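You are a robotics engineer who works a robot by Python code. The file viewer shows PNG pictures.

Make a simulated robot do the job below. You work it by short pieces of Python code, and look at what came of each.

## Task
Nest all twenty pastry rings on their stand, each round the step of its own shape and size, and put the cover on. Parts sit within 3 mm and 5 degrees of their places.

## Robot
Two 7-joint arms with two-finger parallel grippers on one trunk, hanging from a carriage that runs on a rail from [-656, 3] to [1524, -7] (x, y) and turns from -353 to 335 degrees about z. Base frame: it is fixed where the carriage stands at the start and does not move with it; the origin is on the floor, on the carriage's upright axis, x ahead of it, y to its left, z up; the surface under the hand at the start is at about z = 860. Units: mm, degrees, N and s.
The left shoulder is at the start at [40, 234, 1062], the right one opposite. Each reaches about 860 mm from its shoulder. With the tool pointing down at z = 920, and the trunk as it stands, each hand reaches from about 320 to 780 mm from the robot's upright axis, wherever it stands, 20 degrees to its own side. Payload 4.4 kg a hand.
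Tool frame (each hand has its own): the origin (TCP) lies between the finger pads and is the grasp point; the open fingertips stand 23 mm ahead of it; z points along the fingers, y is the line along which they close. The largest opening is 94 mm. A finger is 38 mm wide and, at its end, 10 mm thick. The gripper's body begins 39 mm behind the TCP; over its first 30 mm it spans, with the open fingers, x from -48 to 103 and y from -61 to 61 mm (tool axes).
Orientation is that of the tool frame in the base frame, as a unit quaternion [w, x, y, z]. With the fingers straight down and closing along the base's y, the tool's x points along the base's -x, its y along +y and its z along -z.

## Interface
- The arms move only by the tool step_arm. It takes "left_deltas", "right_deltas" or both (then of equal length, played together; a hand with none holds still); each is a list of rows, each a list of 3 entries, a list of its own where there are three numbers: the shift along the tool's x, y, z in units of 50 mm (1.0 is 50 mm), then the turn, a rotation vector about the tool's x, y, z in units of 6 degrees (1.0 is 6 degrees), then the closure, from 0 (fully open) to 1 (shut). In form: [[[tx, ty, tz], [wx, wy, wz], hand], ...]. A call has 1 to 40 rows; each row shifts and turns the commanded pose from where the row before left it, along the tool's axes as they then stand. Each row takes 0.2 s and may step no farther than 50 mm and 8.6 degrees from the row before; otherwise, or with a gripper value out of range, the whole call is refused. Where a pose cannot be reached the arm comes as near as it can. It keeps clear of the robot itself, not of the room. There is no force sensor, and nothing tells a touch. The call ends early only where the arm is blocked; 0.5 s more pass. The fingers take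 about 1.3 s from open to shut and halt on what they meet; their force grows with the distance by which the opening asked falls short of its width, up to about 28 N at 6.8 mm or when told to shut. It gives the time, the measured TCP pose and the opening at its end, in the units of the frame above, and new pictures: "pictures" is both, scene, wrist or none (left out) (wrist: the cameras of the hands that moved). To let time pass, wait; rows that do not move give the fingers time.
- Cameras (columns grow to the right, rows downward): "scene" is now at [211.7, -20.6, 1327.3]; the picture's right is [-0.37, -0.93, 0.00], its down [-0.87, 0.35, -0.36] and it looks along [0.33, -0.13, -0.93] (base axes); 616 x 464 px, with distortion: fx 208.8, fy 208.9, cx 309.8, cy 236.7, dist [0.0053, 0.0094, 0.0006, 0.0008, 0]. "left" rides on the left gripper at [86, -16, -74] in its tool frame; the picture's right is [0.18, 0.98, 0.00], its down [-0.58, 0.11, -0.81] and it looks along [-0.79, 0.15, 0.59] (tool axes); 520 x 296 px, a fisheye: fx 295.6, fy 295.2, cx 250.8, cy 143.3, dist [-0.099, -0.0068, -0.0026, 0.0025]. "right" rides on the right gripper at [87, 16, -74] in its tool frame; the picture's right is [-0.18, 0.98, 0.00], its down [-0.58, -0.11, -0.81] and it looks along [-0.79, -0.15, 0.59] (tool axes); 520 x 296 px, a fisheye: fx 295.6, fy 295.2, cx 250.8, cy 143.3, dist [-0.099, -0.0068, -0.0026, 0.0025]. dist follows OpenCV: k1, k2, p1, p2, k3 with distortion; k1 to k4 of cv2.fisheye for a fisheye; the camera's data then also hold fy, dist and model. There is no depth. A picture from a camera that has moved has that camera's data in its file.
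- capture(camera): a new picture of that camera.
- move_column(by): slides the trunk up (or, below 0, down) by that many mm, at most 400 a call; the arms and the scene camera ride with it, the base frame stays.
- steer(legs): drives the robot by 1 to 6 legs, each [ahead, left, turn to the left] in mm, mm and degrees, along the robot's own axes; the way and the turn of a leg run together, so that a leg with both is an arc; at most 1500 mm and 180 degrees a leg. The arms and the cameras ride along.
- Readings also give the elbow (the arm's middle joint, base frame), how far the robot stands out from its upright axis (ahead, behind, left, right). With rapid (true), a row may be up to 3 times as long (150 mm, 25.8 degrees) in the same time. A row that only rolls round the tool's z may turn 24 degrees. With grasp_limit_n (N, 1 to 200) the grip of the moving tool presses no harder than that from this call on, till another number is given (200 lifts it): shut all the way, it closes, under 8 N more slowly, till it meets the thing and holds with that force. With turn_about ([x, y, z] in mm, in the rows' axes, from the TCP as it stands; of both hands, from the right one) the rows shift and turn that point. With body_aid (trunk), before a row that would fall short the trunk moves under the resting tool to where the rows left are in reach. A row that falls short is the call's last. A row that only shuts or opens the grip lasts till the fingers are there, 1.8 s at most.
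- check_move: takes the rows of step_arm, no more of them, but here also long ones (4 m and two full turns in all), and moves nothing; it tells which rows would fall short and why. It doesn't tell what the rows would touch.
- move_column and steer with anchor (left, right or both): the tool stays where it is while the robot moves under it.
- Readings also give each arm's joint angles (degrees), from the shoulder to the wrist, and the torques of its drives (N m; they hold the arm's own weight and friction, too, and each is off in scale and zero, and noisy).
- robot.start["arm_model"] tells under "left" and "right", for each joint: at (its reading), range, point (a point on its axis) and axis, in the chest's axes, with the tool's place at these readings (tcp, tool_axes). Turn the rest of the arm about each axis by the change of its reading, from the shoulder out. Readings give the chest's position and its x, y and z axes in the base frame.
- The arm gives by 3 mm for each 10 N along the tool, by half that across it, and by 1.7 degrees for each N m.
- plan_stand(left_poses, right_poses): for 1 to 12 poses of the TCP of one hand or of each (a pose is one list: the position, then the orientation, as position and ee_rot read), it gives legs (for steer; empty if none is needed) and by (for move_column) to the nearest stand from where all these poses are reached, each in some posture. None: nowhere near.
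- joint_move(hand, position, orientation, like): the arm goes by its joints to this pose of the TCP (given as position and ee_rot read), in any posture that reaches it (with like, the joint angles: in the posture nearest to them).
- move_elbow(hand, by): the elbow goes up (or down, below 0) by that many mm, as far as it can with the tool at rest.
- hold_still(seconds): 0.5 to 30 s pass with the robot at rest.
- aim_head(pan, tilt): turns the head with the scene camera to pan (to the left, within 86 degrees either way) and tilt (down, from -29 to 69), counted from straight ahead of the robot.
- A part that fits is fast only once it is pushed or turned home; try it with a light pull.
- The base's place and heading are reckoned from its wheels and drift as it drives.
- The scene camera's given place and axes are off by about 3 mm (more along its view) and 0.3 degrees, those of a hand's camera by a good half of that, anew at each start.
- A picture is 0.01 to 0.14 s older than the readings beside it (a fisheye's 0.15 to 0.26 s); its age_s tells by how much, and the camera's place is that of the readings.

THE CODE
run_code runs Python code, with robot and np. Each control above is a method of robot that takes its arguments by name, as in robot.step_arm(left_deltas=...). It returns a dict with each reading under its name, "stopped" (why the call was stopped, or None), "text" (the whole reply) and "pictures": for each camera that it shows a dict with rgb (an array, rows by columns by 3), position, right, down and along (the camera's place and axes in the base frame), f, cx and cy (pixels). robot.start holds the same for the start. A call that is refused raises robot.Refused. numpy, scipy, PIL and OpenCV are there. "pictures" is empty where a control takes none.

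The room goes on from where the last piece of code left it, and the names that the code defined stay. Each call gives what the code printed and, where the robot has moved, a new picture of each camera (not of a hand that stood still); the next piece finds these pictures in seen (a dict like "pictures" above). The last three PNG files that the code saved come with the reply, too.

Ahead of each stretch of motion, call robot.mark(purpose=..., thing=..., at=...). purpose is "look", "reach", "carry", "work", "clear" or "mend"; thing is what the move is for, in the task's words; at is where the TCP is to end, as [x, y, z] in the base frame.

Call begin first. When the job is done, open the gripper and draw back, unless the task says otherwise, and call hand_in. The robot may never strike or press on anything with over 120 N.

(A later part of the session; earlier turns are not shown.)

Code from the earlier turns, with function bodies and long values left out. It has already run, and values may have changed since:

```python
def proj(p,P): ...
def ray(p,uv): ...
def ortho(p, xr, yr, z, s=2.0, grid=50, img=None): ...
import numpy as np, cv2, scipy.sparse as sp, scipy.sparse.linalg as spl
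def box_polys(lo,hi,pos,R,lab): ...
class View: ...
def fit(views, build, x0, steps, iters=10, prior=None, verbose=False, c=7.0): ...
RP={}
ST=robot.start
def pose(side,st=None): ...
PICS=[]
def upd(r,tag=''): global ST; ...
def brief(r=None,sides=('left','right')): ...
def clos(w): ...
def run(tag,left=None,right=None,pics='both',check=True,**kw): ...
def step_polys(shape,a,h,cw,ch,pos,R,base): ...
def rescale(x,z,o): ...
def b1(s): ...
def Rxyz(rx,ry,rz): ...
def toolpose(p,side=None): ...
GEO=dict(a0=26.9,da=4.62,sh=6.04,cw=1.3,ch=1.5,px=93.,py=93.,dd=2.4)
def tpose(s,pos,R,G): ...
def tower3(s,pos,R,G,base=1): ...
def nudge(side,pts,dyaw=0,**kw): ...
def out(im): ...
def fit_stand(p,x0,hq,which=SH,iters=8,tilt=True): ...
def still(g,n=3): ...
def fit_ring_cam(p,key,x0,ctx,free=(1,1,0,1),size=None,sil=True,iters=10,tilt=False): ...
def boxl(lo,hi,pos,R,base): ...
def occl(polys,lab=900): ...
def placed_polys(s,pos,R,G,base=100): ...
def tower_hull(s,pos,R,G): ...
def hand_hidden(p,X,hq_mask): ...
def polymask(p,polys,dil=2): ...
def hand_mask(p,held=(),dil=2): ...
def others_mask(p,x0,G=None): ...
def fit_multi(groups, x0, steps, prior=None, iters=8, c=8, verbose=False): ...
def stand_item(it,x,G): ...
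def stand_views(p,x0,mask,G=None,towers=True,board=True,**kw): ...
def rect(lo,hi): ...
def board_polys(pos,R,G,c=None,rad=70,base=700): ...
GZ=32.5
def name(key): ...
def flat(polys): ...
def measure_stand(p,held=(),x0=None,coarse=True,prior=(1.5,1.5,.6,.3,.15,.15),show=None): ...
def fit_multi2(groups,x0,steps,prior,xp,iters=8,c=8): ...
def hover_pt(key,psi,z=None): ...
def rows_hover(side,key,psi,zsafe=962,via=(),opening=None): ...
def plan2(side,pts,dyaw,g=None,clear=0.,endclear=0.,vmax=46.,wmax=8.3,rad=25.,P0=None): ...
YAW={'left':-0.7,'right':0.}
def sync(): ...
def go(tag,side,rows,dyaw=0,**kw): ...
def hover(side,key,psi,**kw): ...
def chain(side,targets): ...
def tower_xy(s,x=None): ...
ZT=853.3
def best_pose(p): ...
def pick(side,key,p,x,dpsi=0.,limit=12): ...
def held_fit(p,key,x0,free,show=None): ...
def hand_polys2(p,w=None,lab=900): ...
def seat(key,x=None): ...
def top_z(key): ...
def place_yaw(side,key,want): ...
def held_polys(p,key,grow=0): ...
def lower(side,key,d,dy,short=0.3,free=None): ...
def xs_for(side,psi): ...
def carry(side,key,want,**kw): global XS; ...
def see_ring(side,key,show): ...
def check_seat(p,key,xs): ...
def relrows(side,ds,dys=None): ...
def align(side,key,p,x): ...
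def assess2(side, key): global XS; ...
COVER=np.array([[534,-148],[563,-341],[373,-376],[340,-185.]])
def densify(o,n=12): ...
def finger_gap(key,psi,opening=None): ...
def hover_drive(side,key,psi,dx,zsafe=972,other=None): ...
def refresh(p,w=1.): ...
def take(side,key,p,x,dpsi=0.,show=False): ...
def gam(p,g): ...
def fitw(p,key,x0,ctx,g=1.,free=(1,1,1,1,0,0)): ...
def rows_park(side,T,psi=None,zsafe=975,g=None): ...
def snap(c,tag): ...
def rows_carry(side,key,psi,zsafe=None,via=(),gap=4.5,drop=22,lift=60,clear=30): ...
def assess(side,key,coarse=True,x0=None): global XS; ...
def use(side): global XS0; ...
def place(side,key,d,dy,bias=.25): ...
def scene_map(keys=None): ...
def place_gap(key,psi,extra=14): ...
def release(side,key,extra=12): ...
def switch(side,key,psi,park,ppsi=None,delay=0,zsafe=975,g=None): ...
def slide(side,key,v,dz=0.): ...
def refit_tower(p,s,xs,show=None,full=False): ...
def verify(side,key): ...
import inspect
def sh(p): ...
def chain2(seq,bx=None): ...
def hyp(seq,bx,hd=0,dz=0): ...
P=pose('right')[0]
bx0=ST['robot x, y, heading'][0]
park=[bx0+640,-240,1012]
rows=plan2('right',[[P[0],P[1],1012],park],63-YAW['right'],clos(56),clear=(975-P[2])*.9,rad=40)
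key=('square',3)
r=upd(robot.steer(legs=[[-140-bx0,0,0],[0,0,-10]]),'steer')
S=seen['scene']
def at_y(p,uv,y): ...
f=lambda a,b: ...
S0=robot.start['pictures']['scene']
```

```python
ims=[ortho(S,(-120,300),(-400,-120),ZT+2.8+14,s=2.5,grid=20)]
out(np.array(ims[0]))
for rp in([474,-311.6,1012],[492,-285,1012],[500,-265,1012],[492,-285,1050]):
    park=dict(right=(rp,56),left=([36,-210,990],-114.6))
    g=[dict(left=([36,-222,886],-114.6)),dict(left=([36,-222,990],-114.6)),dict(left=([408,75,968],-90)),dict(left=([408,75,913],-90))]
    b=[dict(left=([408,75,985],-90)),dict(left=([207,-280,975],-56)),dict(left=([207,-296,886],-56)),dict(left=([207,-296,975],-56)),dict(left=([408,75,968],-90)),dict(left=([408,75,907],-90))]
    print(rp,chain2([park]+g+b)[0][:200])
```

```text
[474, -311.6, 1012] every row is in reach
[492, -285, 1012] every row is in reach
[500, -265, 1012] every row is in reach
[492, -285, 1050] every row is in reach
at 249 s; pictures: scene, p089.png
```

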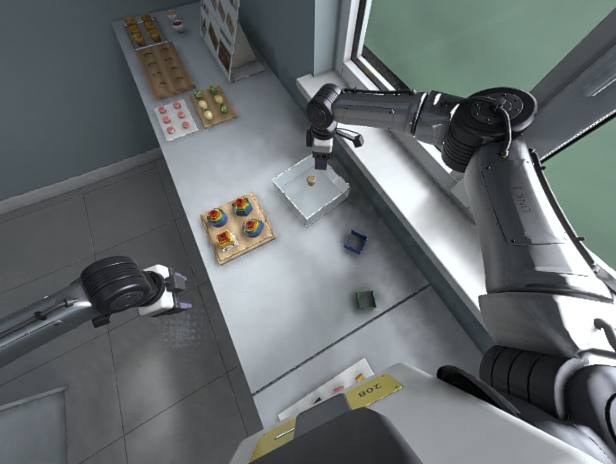

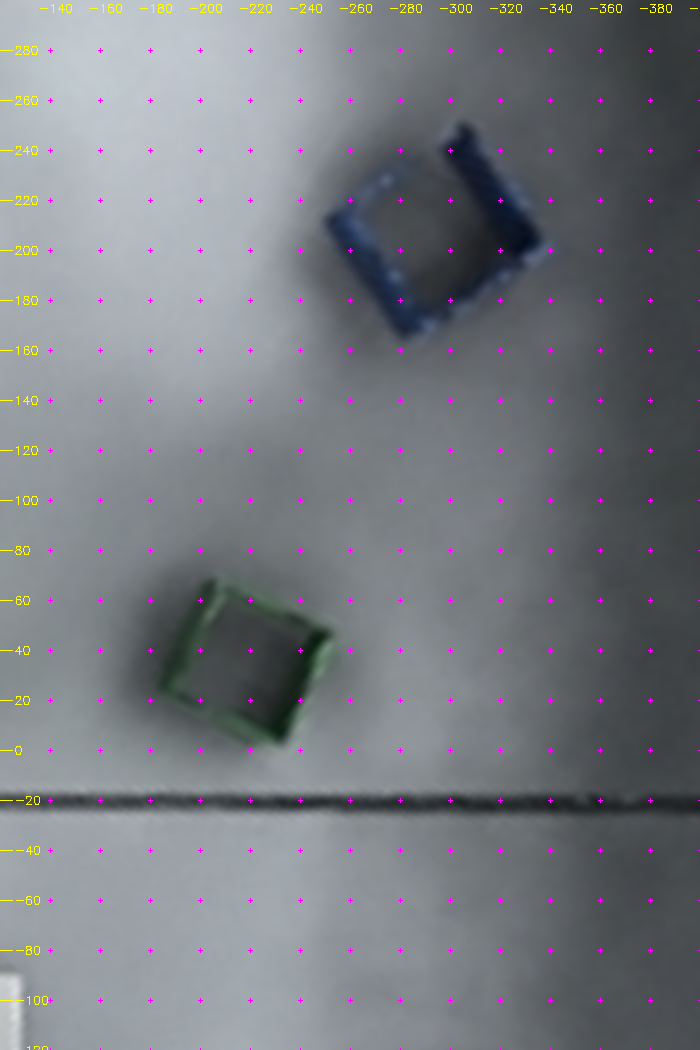

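```python
key=('square',3);psi=-114.6;use('left')
prow=plan2('right',[[496,-275,1012]],0)
rows=rows_hover('left',key,psi,zsafe=965)
robot.mark(purpose='reach',thing=name(key),at=[float(RP[key][0]),float(RP[key][1]),ZT+GZ])
run('hover '+name(key),left=rows,right=prow);YAW['left']=psi;sync();brief()
sh=[];Hh,xh=see_ring('left',key,sh);out(sh[0])
```

```text
t 252.7 base [-133.0, 3.2, -6.7] chest [-135.5, 1.1, 1259.4] out [715.0, 94.0, 307.0, 447.0]
left [39.9, -209.1, 933.6] yaw -114.1 tilt [-0.51 -0.06] w 75.1 elbow [241.0, 42.5, 1156.8] q [74.1, -18.5, -108.6, 104.6, 72.1, -80.8, 19.7]
right [495.9, -273.8, 1012.6] yaw 56.2 tilt [0.15 0.21] w 56.1 elbow [207.1, -411.0, 1250.6] q [90.1, 25.2, -106.1, 64.3, 97.4, -75.3, -25.1]
Traceback (most recent call last):
  File "code126", line 6, in <module>
    sh=[];Hh,xh=see_ring('left',key,sh);out(sh[0])
                ~~~~~~~~^^^^^^^^^^^^^^^
  File "code45", line 33, in see_ring
    p=snap(side,'hover '+name(key));hq=hand_polys2(p);x0=np.r_[RP[key][:2],ZT,RP[key][3]];x0[:3]+=Rz(YAW[side])@HE[side]-[2,0,0]
                                       ~~~~~~~~~~~^^^
  File "code43", line 7, in hand_polys2
    y=sorted([sg*lo[1],sg*hi[1]]);out_+=box_polys((lo[0],y[0],lo[2]),(hi[0],y[1],hi[2]),P,R,lab)
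                                        ~~~~~~~~~^^^^^^^^^^^^^^^^^^^^^^^^^^^^^^^^^^^^^^^^^^^^^^^
TypeError: 'dict' object is not callable
at 253 s; pictures: scene, right, left
```

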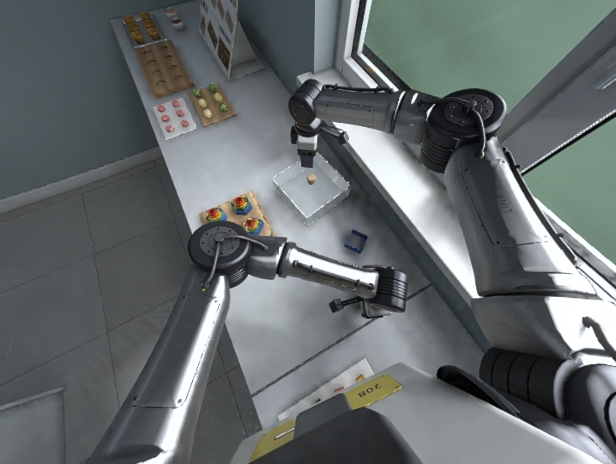

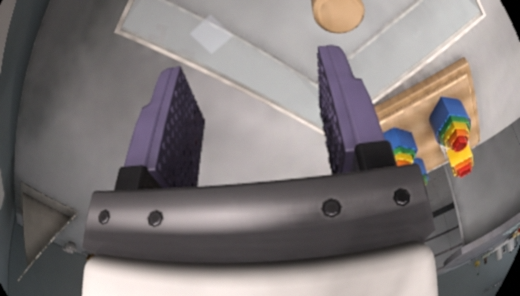

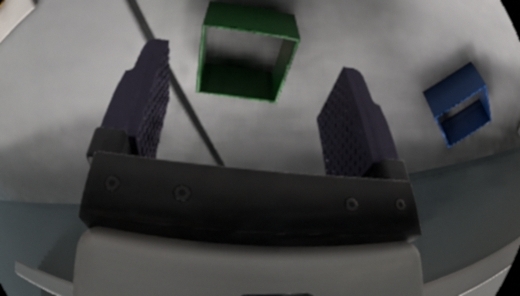

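```python
import linecache,re
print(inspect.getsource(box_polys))
srcs={k_:''.join(v[2]) for k_,v in linecache.cache.items() if k_.startswith('code') and len(v)>2}
print(len(srcs))
defs={}
for k_,s_ in srcs.items():
    for m in re.finditer(r'^def (\w+)\(',s_,re.M): defs.setdefault(m.group(1),[]).append(k_)
print([(n_,v) for n_,v in defs.items() if not callable(globals().get(n_))])
for k_,s_ in srcs.items():
    for m in re.finditer(r'^.*\bup\s*=\s*lambda.*$|^def up\(.*$',s_,re.M): print(k_,m.group(0))
```

```text
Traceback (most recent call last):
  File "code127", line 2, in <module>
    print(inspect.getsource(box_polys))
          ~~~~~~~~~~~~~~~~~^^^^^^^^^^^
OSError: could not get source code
at 253 s; pictures: none, as the robot has not moved
```

```python
import linecache,re,types,dis
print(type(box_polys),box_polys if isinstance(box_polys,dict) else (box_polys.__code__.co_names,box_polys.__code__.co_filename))
def allnames(co):
    s=[]
    ins=list(dis.get_instructions(co))
    for i_ in ins:
        if i_.opname=='LOAD_GLOBAL' and ('NULL' in i_.argrepr): s.append(i_.argval)
    for c_ in co.co_consts:
        if isinstance(c_,types.CodeType): s+=allnames(c_)
    return s
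bad={}
for n_,v in list(globals().items()):
    fs=[v] if isinstance(v,types.FunctionType) else ([m for m in vars(v).values() if isinstance(m,types.FunctionType)] if isinstance(v,type) else [])
    for fn_ in fs:
        if not fn_.__code__.co_filename.startswith('code'): continue
        for g_ in allnames(fn_.__code__):
            if g_ in globals() and not callable(globals()[g_]): bad.setdefault(g_,set()).add(n_)
print(bad)
```

```text
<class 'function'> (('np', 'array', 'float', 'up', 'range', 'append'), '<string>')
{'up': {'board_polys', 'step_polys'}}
at 253 s; pictures: none, as the robot has not moved
```

```python
dis.dis(box_polys)
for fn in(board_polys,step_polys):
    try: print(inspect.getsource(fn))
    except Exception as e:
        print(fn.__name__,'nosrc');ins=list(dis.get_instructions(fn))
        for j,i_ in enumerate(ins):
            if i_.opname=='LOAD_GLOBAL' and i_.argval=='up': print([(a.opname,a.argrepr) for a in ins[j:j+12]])
```

```text
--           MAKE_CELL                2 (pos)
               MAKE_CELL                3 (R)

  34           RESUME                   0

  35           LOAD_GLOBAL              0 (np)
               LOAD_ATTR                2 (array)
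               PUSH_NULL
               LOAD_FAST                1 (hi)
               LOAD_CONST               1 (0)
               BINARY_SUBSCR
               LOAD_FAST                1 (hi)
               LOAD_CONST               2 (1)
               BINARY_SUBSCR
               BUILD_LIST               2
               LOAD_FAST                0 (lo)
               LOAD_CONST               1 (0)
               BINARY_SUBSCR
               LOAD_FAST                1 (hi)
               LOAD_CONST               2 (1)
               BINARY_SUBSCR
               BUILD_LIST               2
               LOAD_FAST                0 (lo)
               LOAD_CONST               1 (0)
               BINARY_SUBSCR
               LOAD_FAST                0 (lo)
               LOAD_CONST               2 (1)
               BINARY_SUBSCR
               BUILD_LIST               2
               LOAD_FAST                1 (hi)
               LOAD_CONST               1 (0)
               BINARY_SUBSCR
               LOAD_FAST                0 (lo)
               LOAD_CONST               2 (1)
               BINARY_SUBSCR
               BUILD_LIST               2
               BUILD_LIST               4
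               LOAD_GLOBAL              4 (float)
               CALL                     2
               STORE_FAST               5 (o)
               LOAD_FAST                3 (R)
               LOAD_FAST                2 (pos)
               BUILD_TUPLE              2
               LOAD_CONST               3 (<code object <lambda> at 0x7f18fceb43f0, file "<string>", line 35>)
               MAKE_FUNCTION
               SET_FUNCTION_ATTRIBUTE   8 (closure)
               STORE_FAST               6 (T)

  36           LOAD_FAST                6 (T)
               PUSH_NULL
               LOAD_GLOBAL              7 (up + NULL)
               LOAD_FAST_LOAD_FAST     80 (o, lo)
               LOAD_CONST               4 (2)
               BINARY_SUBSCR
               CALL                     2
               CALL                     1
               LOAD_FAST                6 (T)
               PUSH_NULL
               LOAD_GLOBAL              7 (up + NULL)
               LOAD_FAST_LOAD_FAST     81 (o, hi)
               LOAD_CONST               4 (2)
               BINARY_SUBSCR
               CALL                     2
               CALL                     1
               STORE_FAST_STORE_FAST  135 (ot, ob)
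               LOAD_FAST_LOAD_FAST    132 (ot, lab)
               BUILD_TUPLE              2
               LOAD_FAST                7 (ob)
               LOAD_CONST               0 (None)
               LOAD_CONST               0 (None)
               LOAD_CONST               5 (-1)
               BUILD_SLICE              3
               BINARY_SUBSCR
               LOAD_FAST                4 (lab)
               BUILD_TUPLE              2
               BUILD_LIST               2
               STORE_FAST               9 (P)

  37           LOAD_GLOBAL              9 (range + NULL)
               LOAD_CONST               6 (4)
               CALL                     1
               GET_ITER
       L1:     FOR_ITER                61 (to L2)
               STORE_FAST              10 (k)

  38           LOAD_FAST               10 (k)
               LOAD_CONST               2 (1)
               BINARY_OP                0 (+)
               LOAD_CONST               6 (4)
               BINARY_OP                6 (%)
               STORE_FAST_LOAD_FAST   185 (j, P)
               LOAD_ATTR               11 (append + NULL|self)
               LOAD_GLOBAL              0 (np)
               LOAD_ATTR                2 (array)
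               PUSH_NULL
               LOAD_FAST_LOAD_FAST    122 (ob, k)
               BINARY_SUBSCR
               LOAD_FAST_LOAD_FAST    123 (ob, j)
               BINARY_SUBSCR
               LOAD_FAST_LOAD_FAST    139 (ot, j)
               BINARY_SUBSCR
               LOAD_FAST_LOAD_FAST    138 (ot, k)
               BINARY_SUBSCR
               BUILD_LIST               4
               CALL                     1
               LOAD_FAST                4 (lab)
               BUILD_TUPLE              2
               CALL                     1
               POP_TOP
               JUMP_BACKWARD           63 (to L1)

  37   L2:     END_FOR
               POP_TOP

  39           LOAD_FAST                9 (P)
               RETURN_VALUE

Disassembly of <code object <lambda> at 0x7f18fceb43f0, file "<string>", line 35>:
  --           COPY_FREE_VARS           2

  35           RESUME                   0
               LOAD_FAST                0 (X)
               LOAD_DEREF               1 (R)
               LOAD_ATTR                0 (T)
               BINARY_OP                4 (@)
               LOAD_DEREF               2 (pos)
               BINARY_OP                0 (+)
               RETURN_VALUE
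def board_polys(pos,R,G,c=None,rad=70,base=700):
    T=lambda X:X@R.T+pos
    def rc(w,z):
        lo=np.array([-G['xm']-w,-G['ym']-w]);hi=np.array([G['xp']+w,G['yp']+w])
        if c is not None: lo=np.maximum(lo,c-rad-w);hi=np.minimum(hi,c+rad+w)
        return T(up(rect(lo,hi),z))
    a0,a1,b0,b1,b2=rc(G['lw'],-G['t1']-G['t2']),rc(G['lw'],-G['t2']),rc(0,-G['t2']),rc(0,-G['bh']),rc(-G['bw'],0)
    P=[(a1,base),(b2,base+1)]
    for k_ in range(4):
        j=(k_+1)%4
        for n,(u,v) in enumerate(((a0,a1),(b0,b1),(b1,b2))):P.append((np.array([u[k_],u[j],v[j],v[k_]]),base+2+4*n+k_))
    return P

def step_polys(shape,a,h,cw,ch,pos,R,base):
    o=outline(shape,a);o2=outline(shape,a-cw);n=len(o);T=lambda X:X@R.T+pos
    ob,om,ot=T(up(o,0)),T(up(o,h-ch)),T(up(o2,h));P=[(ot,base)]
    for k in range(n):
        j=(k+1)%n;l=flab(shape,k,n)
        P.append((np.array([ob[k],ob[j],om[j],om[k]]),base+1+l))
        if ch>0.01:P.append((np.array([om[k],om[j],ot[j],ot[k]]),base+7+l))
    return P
at 253 s; pictures: none, as the robot has not moved
```

```python
def up(o,z):
    o=np.asarray(o,float);return np.c_[o,np.full(len(o),z)]
def gl(co):
    s=set(i_.argval for i_ in dis.get_instructions(co) if i_.opname=='LOAD_GLOBAL')
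    for c_ in co.co_consts:
        if isinstance(c_,types.CodeType): s|=gl(c_)
    return s
sus={'S0','S','g','b','c','f','dx','park','rp','ps','pp','bx','hd','ims','kk','yw','n','r','P','sh','rows','prow','psi','uv','nm','fn','i','p','bx0','ins','bad','v','fs','j'}
for n_,v_ in list(globals().items()):
    fs_=[v_] if isinstance(v_,types.FunctionType) else ([m for m in vars(v_).values() if isinstance(m,types.FunctionType)] if isinstance(v_,type) else [])
    for fn_ in fs_:
        if fn_.__code__.co_filename.startswith(('code','<string')):
            u_=gl(fn_.__code__)&sus
            if u_: print(n_,u_)
sh=[];Hh,xh=see_ring('left',key,sh);out(sh[0])
```

```text
ring [  31.44 -224.09  853.3   -24.47] was [  35.58 -221.91  855.    -24.57] e 2.45 | z free [  31.6  -223.48  854.2   -24.64]
at 253 s; pictures: p090.png
```

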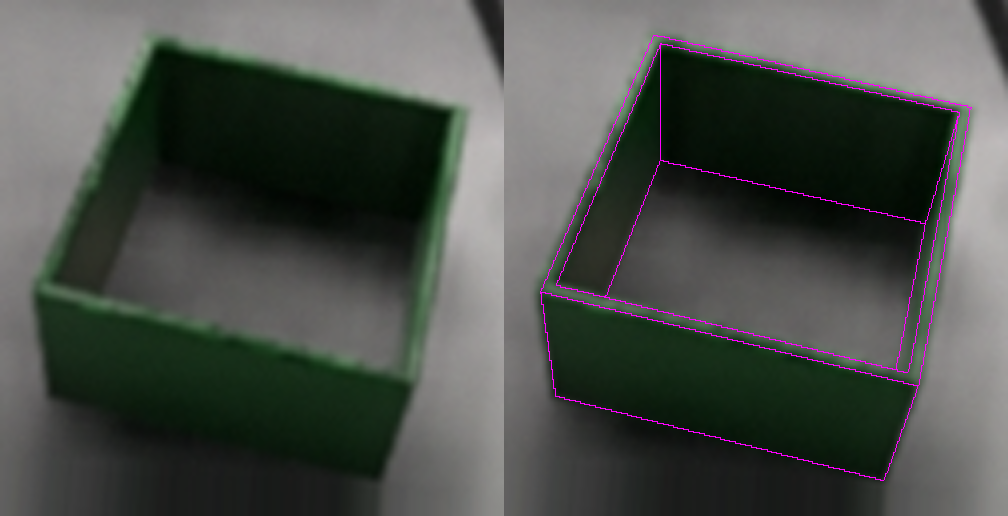

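```python
Gp=take('left',key,Hh,xh,align('left',key,Hh,xh))
d,dy=carry('left',key,-90,lift=70)
```

```text
t 255.8 base [-133.0, 3.2, -6.7] chest [-135.0, 0.1, 1258.6] out [715.0, 94.0, 307.0, 447.0]
left [31.1, -221.1, 887.0] yaw -115.2 tilt [-0.17 -0.38] w 49.1 elbow [219.9, 41.2, 1099.8] q [64.4, -19.0, -110.3, 98.7, 64.1, -83.0, 15.4]
 held [  31.16 -222.38  853.21  -25.23    0.      0.  ] tool [ 0.18 -0.18 33.61] rel yaw 0.05 e 1.45
 held [  31.5  -221.32  854.57  -25.11    0.      0.  ] tool [ 1.27 -0.32 32.24] rel yaw 0.16 e 1.35
18 rows, psi -90.4
t 259.5 base [-133.0, 3.2, -6.7] chest [-134.1, 1.2, 1258.5] out [715.0, 94.0, 483.0, 447.0]
left [410.7, 72.5, 958.7] yaw -90.6 tilt [-0.57 -0.24] w 49.1 elbow [276.6, 364.4, 1187.3] q [77.8, 32.9, -95.0, 94.8, 79.4, -79.2, -20.4]
 held [411.07  73.5  925.61  -0.19   0.     0.  ] tool [ 0.77 -0.37 32.93] rel yaw 0.41 e 2.96
 held [411.07  73.92 926.23  -0.21   0.     0.  ] tool [ 1.19 -0.38 32.3 ] rel yaw 0.38 e 2.96
 stand [454.92  26.7  875.86  -0.69   0.12   0.35] sd [0.04 0.05 0.06 0.03] e 3.42 coarse [454.86  26.42 876.71  -0.48]
 to seat [ -2.06   0.07 -43.53] dyaw -0.32 held {'t': array([ 0.88, -0.32, 32.74]), 'ry': np.float64(90.22036681583742)}
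at 260 s; pictures: scene, left, p091.png
```

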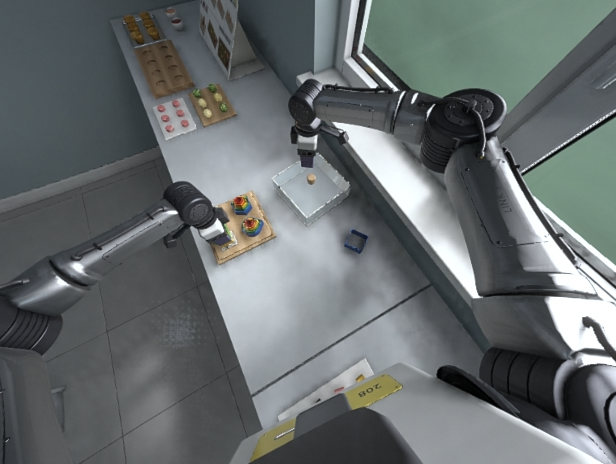

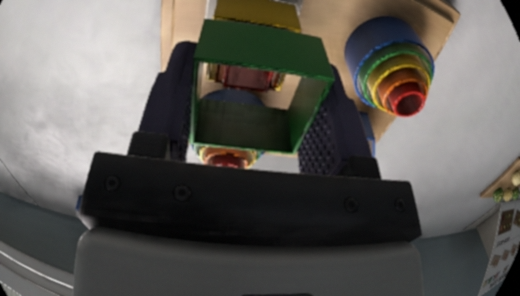

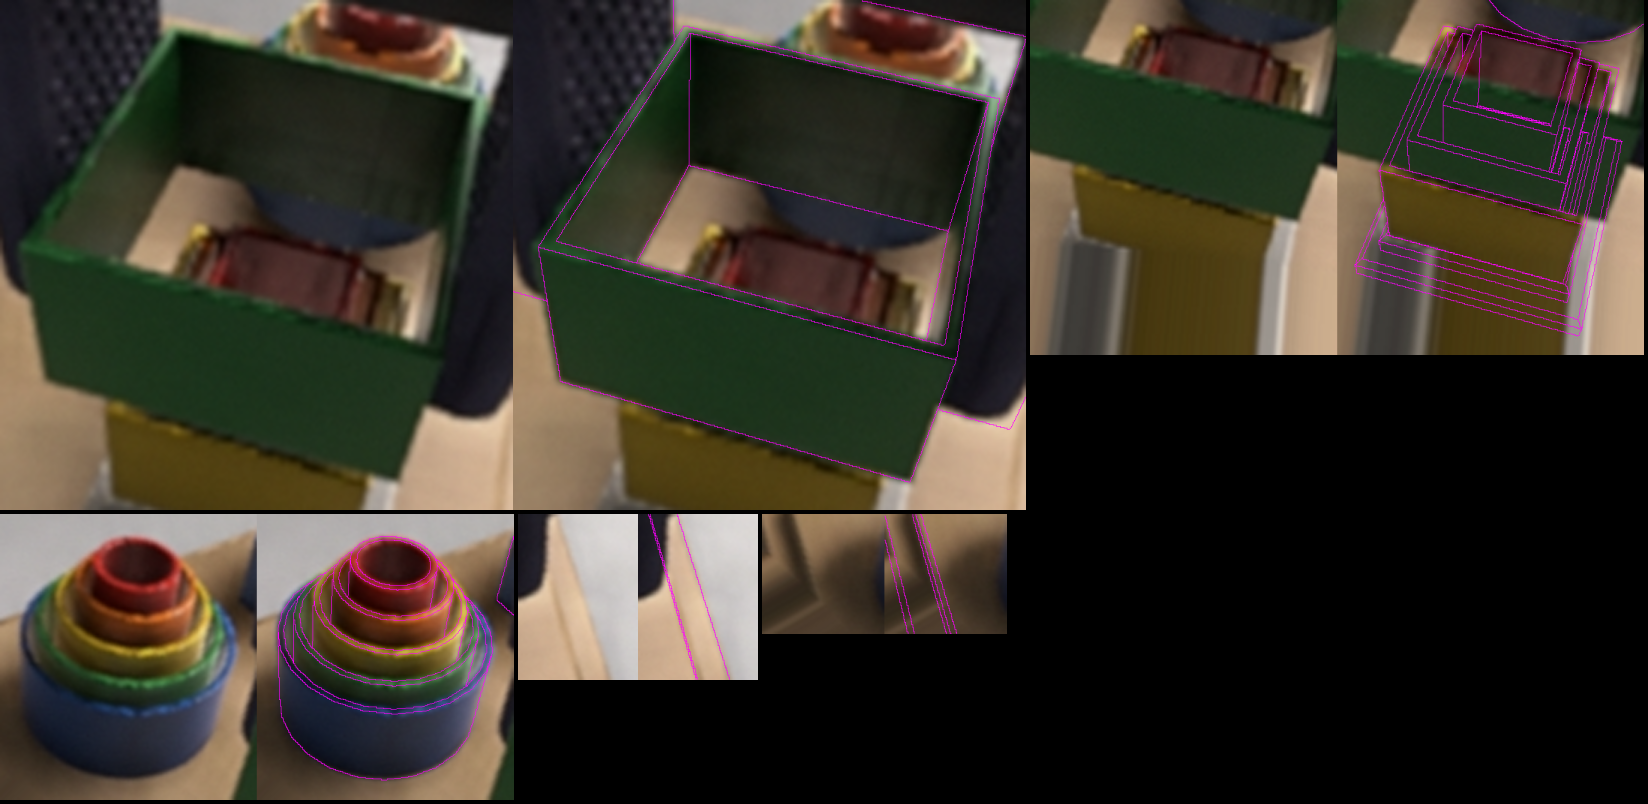

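```python
Vp=place('left',key,d,dy)
```

```text
asked [ -2.26   0.02 -43.93] moved [ -2.9   1.9 -43.5] torque change [-0.99 -1.41 -0.82 -0.65  0.42 -0.32 -0.14]
 stand [454.41  28.02 877.32  -0.9    0.2    0.48] sd [0.05 0.04 0.05 0.03] e 3.27 coarse [453.89  28.39 877.92  -1.16]
 seat check: off [ 0.36 -0.02  0.  ] yaw 1.04 e 2.86 | free [0.53 1.12 1.44] tilt [ 0.28 -0.19] e 2.85 | seat in tool [ 2.67  2.15 32.16] held [ 0.88 -0.32 32.74]
  square offsets [('red', -0.3, -0.5, 0.5, 0.0), ('orange', 0.2, 1.0, -0.1, 0.0), ('yellow', -0.6, 1.3, 0.5, 0.0), ('green', 0.1, -0.1, 0.8, 0.0)] e 2.60
 landing error [2.49 1.78 0.56] tool [ 1.79  2.48 -0.58]
at 262 s; pictures: scene, left, p092.png
```

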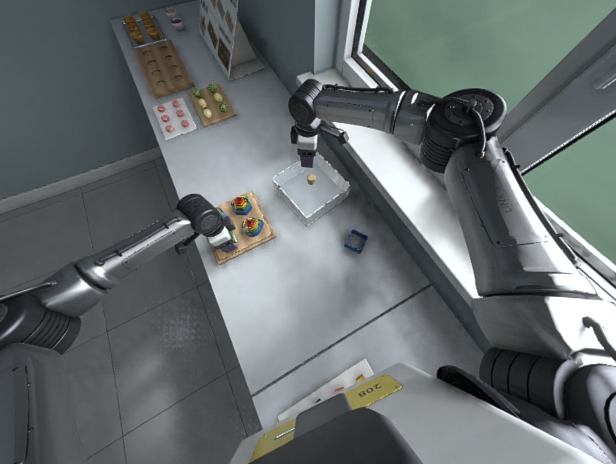

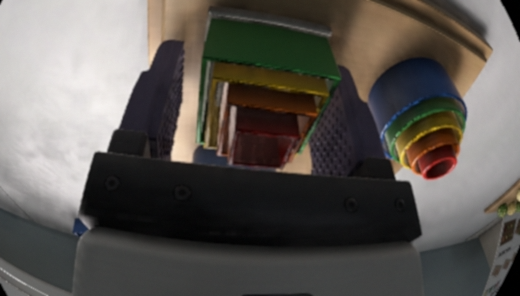

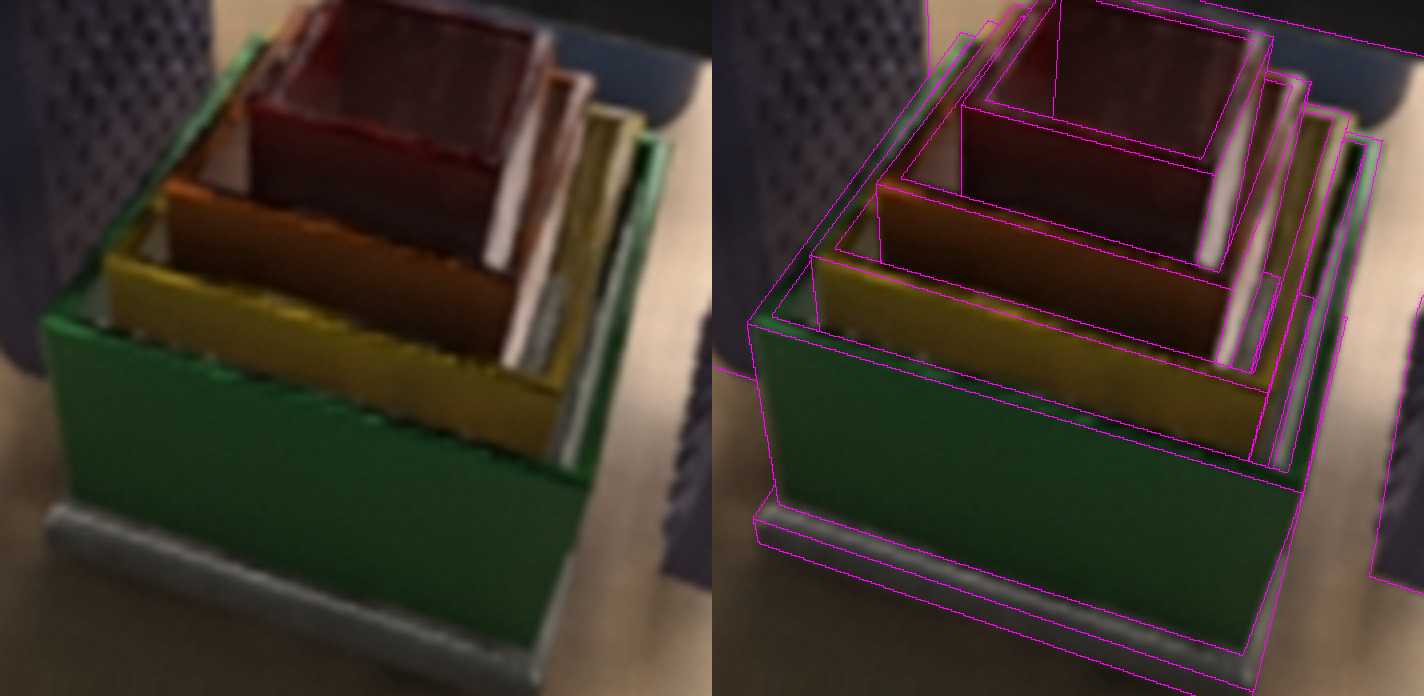

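```python
key=('square',4)
RP[key]=np.array([205.5,-295.5,857.,34.])
Hh,xh=hover('left',key,-56,zsafe=978)
```

```text
17 rows
t 265.7 base [-133.0, 3.2, -6.7] chest [-134.1, 1.1, 1258.2] out [715.0, 94.0, 307.0, 447.0]
left [194.4, -278.1, 933.4] yaw -56.5 tilt [-0.47 -0.14] w 85.4 elbow [237.4, 43.6, 1135.1] q [69.5, -18.1, -97.1, 75.4, 71.7, -84.5, 46.1]
 ring [ 206.61 -298.03  853.3    33.75] was [ 205.5 -295.5  857.    34. ] e 2.14 | z free [ 206.01 -297.43  854.45   33.63]
at 266 s; pictures: scene, left, p093.png
```

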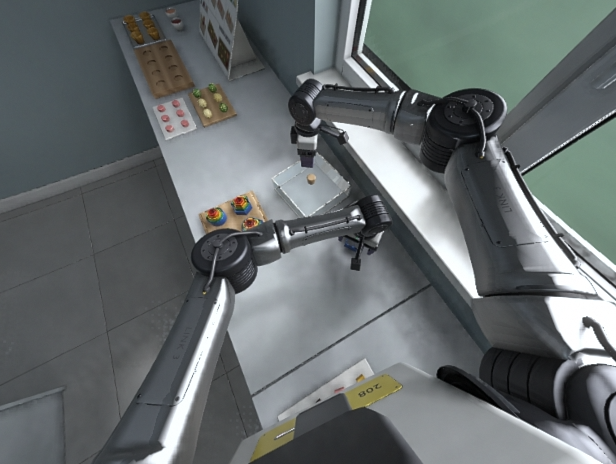

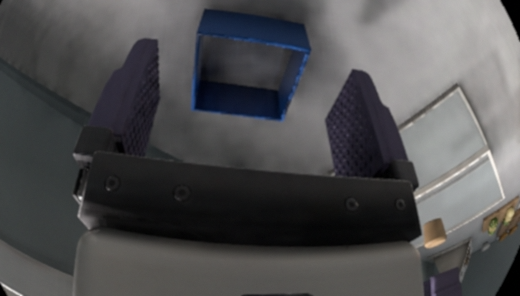

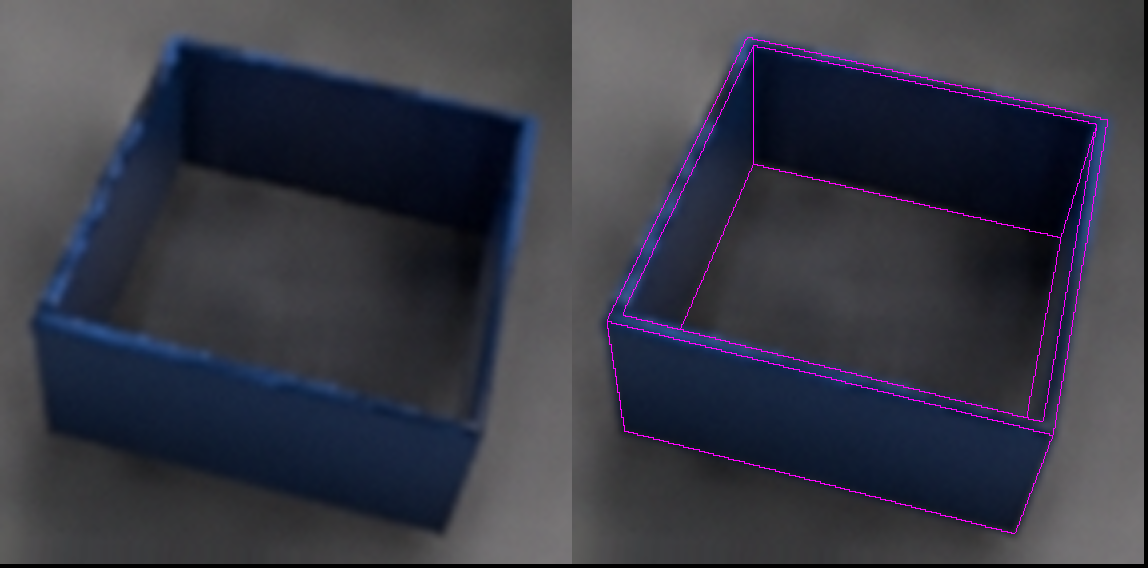

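```python
c_=chain('left',[([206.6,-298,886],-56.2),([206.6,-298,950],-56.2),([225,-265,980],-58),([408,75,980],-90),([408,75,907],-90)]);print(c_)
if 'every row' in c_:
    Gp=take('left',key,Hh,xh,align('left',key,Hh,xh))
    d,dy=carry('left',key,-90,lift=92,clear=40,zsafe=984)
```

```text
every row is in reach
t 268.9 base [-133.0, 3.2, -6.7] chest [-134.1, 1.2, 1258.2] out [715.0, 94.0, 309.0, 447.0]
left [206.6, -299.1, 884.3] yaw -56.5 tilt [-0.47 -0.14] w 58.6 elbow [214.3, 20.3, 1116.2] q [64.9, -22.4, -99.4, 62.6, 69.5, -79.9, 39.2]
 held [ 207.44 -299.5   853.45   33.62    0.      0.  ] tool [ 1.17 -0.33 31.15] rel yaw 0.18 e 1.31
 held [ 206.89 -298.77  854.55   33.59    0.      0.  ] tool [ 2.09 -0.4  30.05] rel yaw 0.14 e 1.20
17 rows, psi -90.5
t 272.5 base [-133.0, 3.2, -6.7] chest [-134.1, 0.4, 1258.7] out [715.0, 94.0, 483.0, 447.0]
left [407.6, 72.7, 960.4] yaw -90.5 tilt [-0.41 -0.24] w 58.4 elbow [277.1, 364.1, 1185.9] q [78.2, 33.0, -95.2, 95.3, 79.4, -79.3, -19.8]
 held [409.59  73.24 929.28  -0.55   0.     0.  ] tool [ 1.95 -0.33 30.6 ] rel yaw 0.10 e 3.10
 held [409.52  73.72 930.15  -0.67   0.     0.  ] tool [ 2.43 -0.4  29.73] rel yaw -0.03 e 3.06
 stand [454.38  25.7  876.51  -1.15   0.22   0.09] sd [0.05 0.05 0.06 0.03] e 3.59 coarse [454.15  25.53 877.37  -1.19]
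 to seat [ -0.65  -0.2  -52.78] dyaw -0.62 held {'t': array([ 1.97, -0.36, 30.34]), 'ry': np.float64(90.1097861621193)}
at 272 s; pictures: scene, left, p094.png
```

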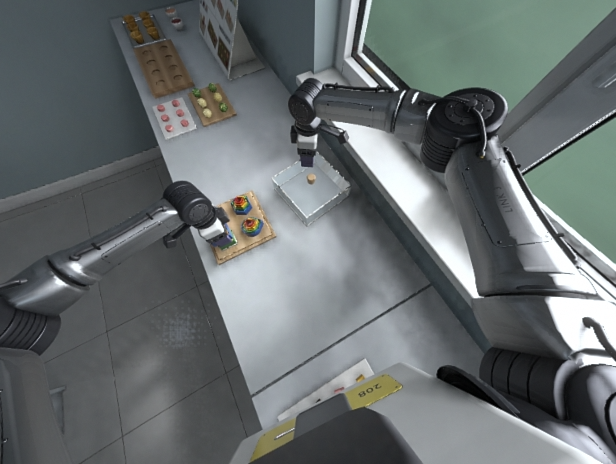

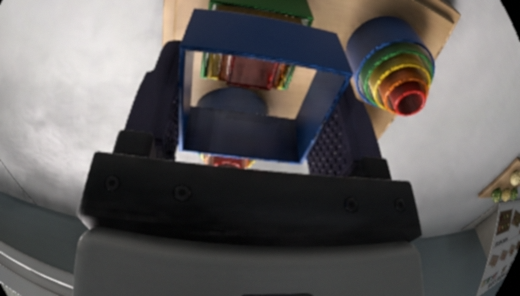

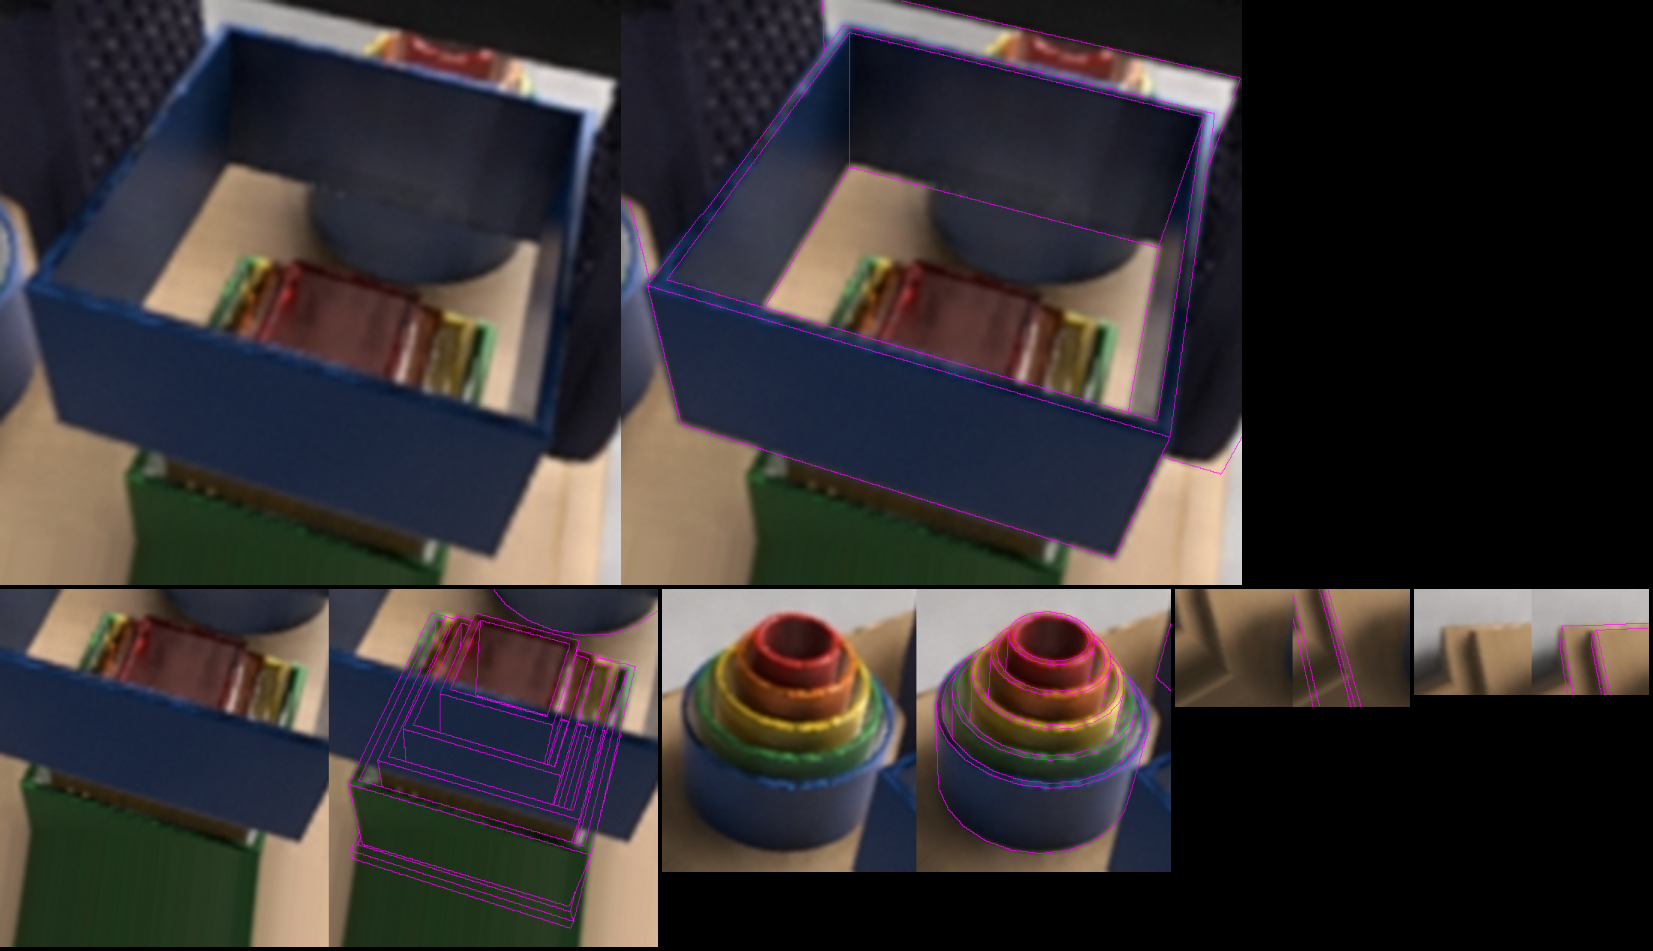

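```python
Vp=place('left',key,d+np.array([0.6,0.5,0]),dy)
```

```text
asked [ -0.25   0.25 -53.18] moved [  2.2   1.4 -53.5] torque change [-1.32  0.81 -0.94 -0.68 -0.01 -0.75 -0.07]
 stand [454.14  25.96 876.9   -0.96   0.39   0.23] sd [0.07 0.04 0.06 0.04] e 2.91 coarse [454.05  25.97 877.49  -1.05]
 seat check: off [ 0.08 -0.05  0.  ] yaw -0.11 e 2.26 | free [-0.19 -0.31 -0.18] tilt [-0.47  0.64] e 2.20 | seat in tool [ 1.05 -0.79 29.54] held [ 1.97 -0.36 30.34]
  square offsets [('red', -0.4, -0.4, 0.1, 0.0), ('orange', 0.3, 1.0, 0.5, 0.0), ('yellow', -0.3, 1.2, 0.9, 0.0), ('green', -0.2, -0.1, 0.5, 0.0), ('blue', -0.0, 0.1, -0.2, 0.0)] e 2.32
 landing error [-0.44 -0.9   0.8 ] tool [-0.92 -0.43 -0.8 ]
at 275 s; pictures: scene, left, p095.png
```

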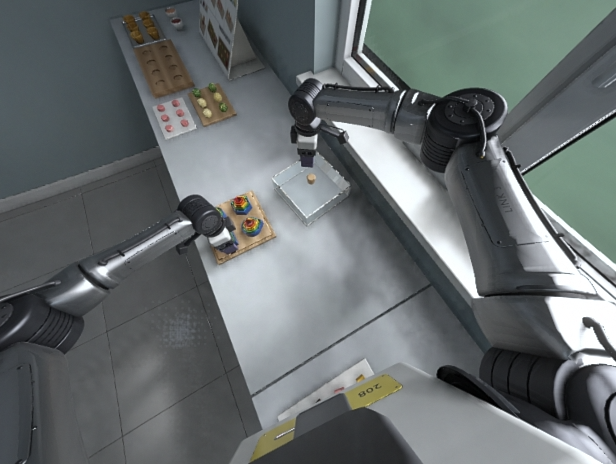

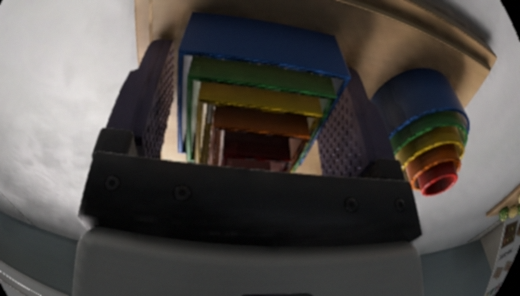

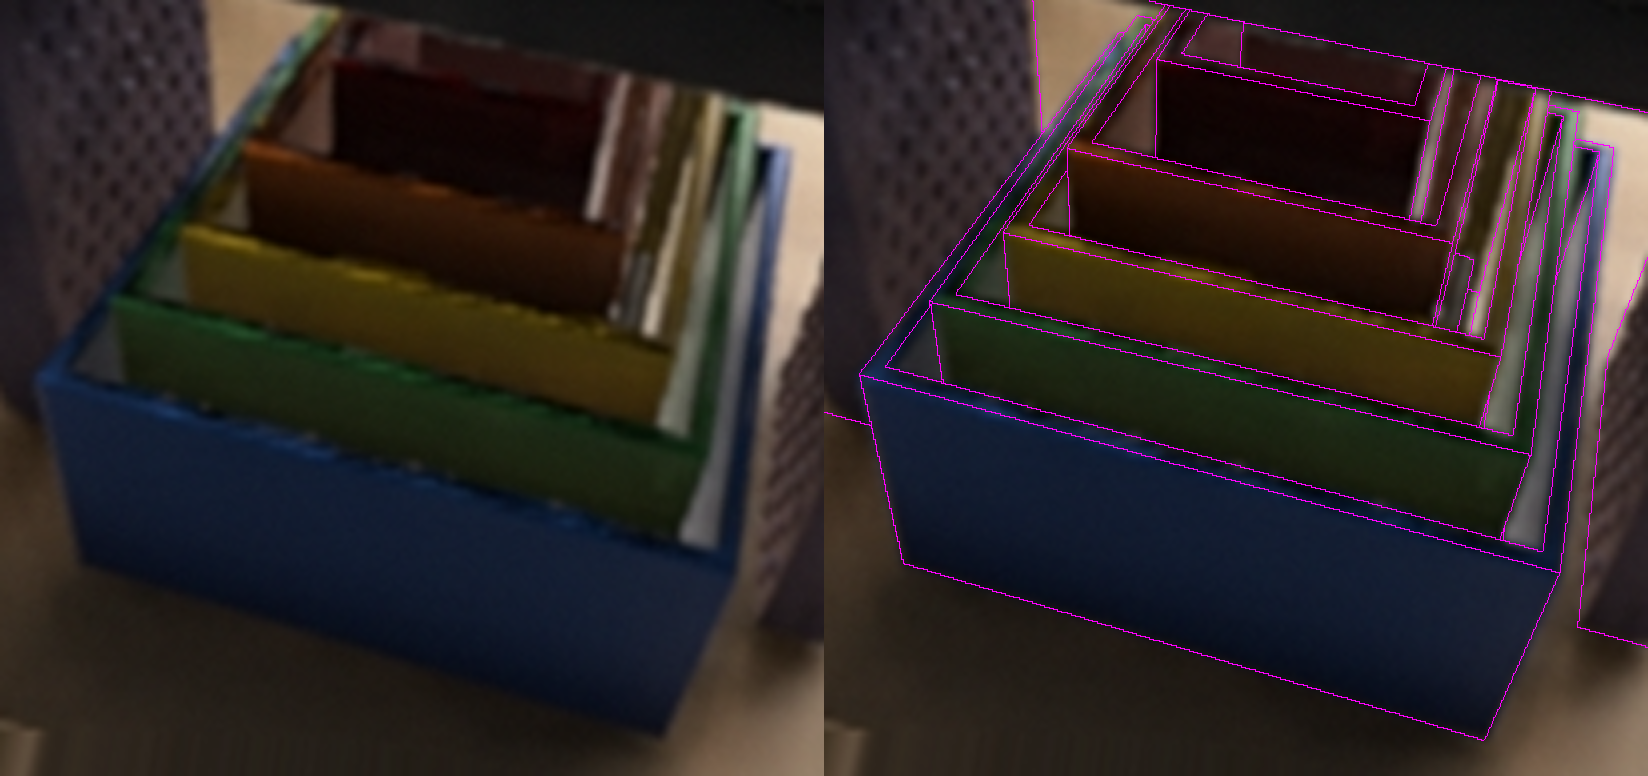

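```python
R1=snap('right','cover from park');SC1=robot.capture(camera='scene')['pictures']['scene']
print(COVER);print(GEO)
print([(i,p_['cam'],p_['tag']) for i,p_ in enumerate(PICS) if i>=74])
out(cv2.resize(R1['rgb'][0:200,80:520],None,fx=4,fy=4,interpolation=cv2.INTER_CUBIC))
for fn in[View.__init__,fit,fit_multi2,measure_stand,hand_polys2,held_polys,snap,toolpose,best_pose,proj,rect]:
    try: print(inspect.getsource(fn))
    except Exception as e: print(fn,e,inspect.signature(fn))
```

```text
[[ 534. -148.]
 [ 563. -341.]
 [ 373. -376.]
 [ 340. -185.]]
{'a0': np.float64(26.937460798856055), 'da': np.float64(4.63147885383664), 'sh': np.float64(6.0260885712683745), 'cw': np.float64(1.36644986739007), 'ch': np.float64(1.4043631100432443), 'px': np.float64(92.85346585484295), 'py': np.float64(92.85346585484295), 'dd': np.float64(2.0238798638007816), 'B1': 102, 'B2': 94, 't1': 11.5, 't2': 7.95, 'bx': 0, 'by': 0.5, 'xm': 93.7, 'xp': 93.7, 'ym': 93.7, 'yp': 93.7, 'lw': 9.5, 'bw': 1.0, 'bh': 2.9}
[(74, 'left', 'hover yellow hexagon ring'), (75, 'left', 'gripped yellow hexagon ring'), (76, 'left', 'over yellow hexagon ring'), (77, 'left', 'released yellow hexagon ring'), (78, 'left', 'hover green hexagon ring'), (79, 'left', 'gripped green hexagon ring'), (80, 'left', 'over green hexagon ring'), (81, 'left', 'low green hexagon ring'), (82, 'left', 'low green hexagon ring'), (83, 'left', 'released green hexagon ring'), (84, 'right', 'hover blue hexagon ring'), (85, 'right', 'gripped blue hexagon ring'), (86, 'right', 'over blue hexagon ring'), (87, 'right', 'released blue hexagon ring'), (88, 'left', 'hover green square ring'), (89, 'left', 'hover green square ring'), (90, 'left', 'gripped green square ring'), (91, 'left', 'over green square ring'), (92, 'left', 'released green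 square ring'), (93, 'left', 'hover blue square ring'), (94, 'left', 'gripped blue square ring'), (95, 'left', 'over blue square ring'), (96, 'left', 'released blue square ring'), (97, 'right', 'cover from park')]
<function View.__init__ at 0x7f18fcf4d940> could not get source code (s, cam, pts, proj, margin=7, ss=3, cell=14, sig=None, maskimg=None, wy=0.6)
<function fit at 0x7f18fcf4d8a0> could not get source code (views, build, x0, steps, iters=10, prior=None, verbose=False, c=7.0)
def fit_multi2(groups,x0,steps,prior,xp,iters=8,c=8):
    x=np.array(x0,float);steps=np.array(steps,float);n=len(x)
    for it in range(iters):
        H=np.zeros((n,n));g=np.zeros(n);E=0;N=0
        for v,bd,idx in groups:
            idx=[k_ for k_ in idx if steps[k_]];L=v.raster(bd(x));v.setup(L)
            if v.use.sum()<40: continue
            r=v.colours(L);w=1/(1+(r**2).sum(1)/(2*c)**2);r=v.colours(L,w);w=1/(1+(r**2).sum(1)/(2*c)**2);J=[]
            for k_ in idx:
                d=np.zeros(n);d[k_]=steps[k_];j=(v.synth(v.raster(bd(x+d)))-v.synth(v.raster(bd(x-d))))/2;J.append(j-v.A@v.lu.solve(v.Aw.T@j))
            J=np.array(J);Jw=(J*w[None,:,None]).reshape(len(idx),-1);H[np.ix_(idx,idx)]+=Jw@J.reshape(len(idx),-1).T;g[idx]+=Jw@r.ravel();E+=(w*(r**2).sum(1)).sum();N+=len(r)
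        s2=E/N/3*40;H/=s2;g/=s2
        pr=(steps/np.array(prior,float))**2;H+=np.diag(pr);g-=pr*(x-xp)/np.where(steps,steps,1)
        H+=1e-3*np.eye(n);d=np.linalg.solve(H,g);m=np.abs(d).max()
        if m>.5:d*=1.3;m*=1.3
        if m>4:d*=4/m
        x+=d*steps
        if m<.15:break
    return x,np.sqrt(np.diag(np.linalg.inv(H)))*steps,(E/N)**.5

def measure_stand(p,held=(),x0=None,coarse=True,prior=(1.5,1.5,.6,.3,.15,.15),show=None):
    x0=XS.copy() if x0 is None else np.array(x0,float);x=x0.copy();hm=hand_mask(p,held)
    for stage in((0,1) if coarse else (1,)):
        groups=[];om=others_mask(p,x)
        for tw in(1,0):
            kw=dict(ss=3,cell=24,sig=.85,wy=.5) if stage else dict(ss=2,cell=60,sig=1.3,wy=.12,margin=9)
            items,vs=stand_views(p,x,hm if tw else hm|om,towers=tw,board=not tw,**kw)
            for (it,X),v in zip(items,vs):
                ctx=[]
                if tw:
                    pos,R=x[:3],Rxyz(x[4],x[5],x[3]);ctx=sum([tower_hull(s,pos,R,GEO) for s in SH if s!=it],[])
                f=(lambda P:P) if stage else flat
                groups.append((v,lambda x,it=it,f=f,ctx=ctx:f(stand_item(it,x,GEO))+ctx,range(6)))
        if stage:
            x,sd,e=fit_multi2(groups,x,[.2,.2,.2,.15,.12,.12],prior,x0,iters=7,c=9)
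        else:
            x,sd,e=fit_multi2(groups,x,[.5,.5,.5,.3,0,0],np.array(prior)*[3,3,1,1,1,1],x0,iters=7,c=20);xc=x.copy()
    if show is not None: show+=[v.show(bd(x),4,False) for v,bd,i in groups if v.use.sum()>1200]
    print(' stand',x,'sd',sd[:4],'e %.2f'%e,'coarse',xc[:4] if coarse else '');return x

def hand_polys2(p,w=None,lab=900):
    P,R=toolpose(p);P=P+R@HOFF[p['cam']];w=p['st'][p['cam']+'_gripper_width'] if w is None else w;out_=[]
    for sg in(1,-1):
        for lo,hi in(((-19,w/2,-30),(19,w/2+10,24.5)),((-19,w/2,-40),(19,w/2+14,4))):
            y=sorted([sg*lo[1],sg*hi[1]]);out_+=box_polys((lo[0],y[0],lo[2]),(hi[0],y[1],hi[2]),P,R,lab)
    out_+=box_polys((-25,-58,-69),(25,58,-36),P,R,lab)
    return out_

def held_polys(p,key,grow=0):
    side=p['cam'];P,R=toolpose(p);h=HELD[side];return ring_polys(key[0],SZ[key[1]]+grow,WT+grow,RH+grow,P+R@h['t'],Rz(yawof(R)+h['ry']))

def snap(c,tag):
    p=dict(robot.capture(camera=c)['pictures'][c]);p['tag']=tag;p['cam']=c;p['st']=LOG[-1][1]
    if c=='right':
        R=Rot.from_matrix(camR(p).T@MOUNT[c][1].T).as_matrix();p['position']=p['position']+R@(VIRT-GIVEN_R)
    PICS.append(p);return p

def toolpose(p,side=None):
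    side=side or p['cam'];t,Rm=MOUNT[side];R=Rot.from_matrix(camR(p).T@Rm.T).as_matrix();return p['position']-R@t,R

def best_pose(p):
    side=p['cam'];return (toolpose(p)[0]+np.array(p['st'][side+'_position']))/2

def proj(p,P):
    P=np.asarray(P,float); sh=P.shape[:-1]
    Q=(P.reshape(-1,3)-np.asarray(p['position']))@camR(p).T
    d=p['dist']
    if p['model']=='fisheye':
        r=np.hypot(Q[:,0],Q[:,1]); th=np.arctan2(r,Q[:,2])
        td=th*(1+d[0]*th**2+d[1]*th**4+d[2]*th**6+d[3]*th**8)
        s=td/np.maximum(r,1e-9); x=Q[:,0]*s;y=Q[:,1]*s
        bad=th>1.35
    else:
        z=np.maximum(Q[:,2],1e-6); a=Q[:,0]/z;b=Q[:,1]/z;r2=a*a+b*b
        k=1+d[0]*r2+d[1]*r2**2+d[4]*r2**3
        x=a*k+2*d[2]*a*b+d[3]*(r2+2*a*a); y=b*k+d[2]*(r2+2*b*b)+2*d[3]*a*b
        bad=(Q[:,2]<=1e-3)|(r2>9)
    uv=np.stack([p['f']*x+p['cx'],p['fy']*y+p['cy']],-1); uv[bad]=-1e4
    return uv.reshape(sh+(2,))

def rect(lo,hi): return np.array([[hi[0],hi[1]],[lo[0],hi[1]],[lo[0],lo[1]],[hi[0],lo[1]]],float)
at 275 s; pictures: p096.png
```

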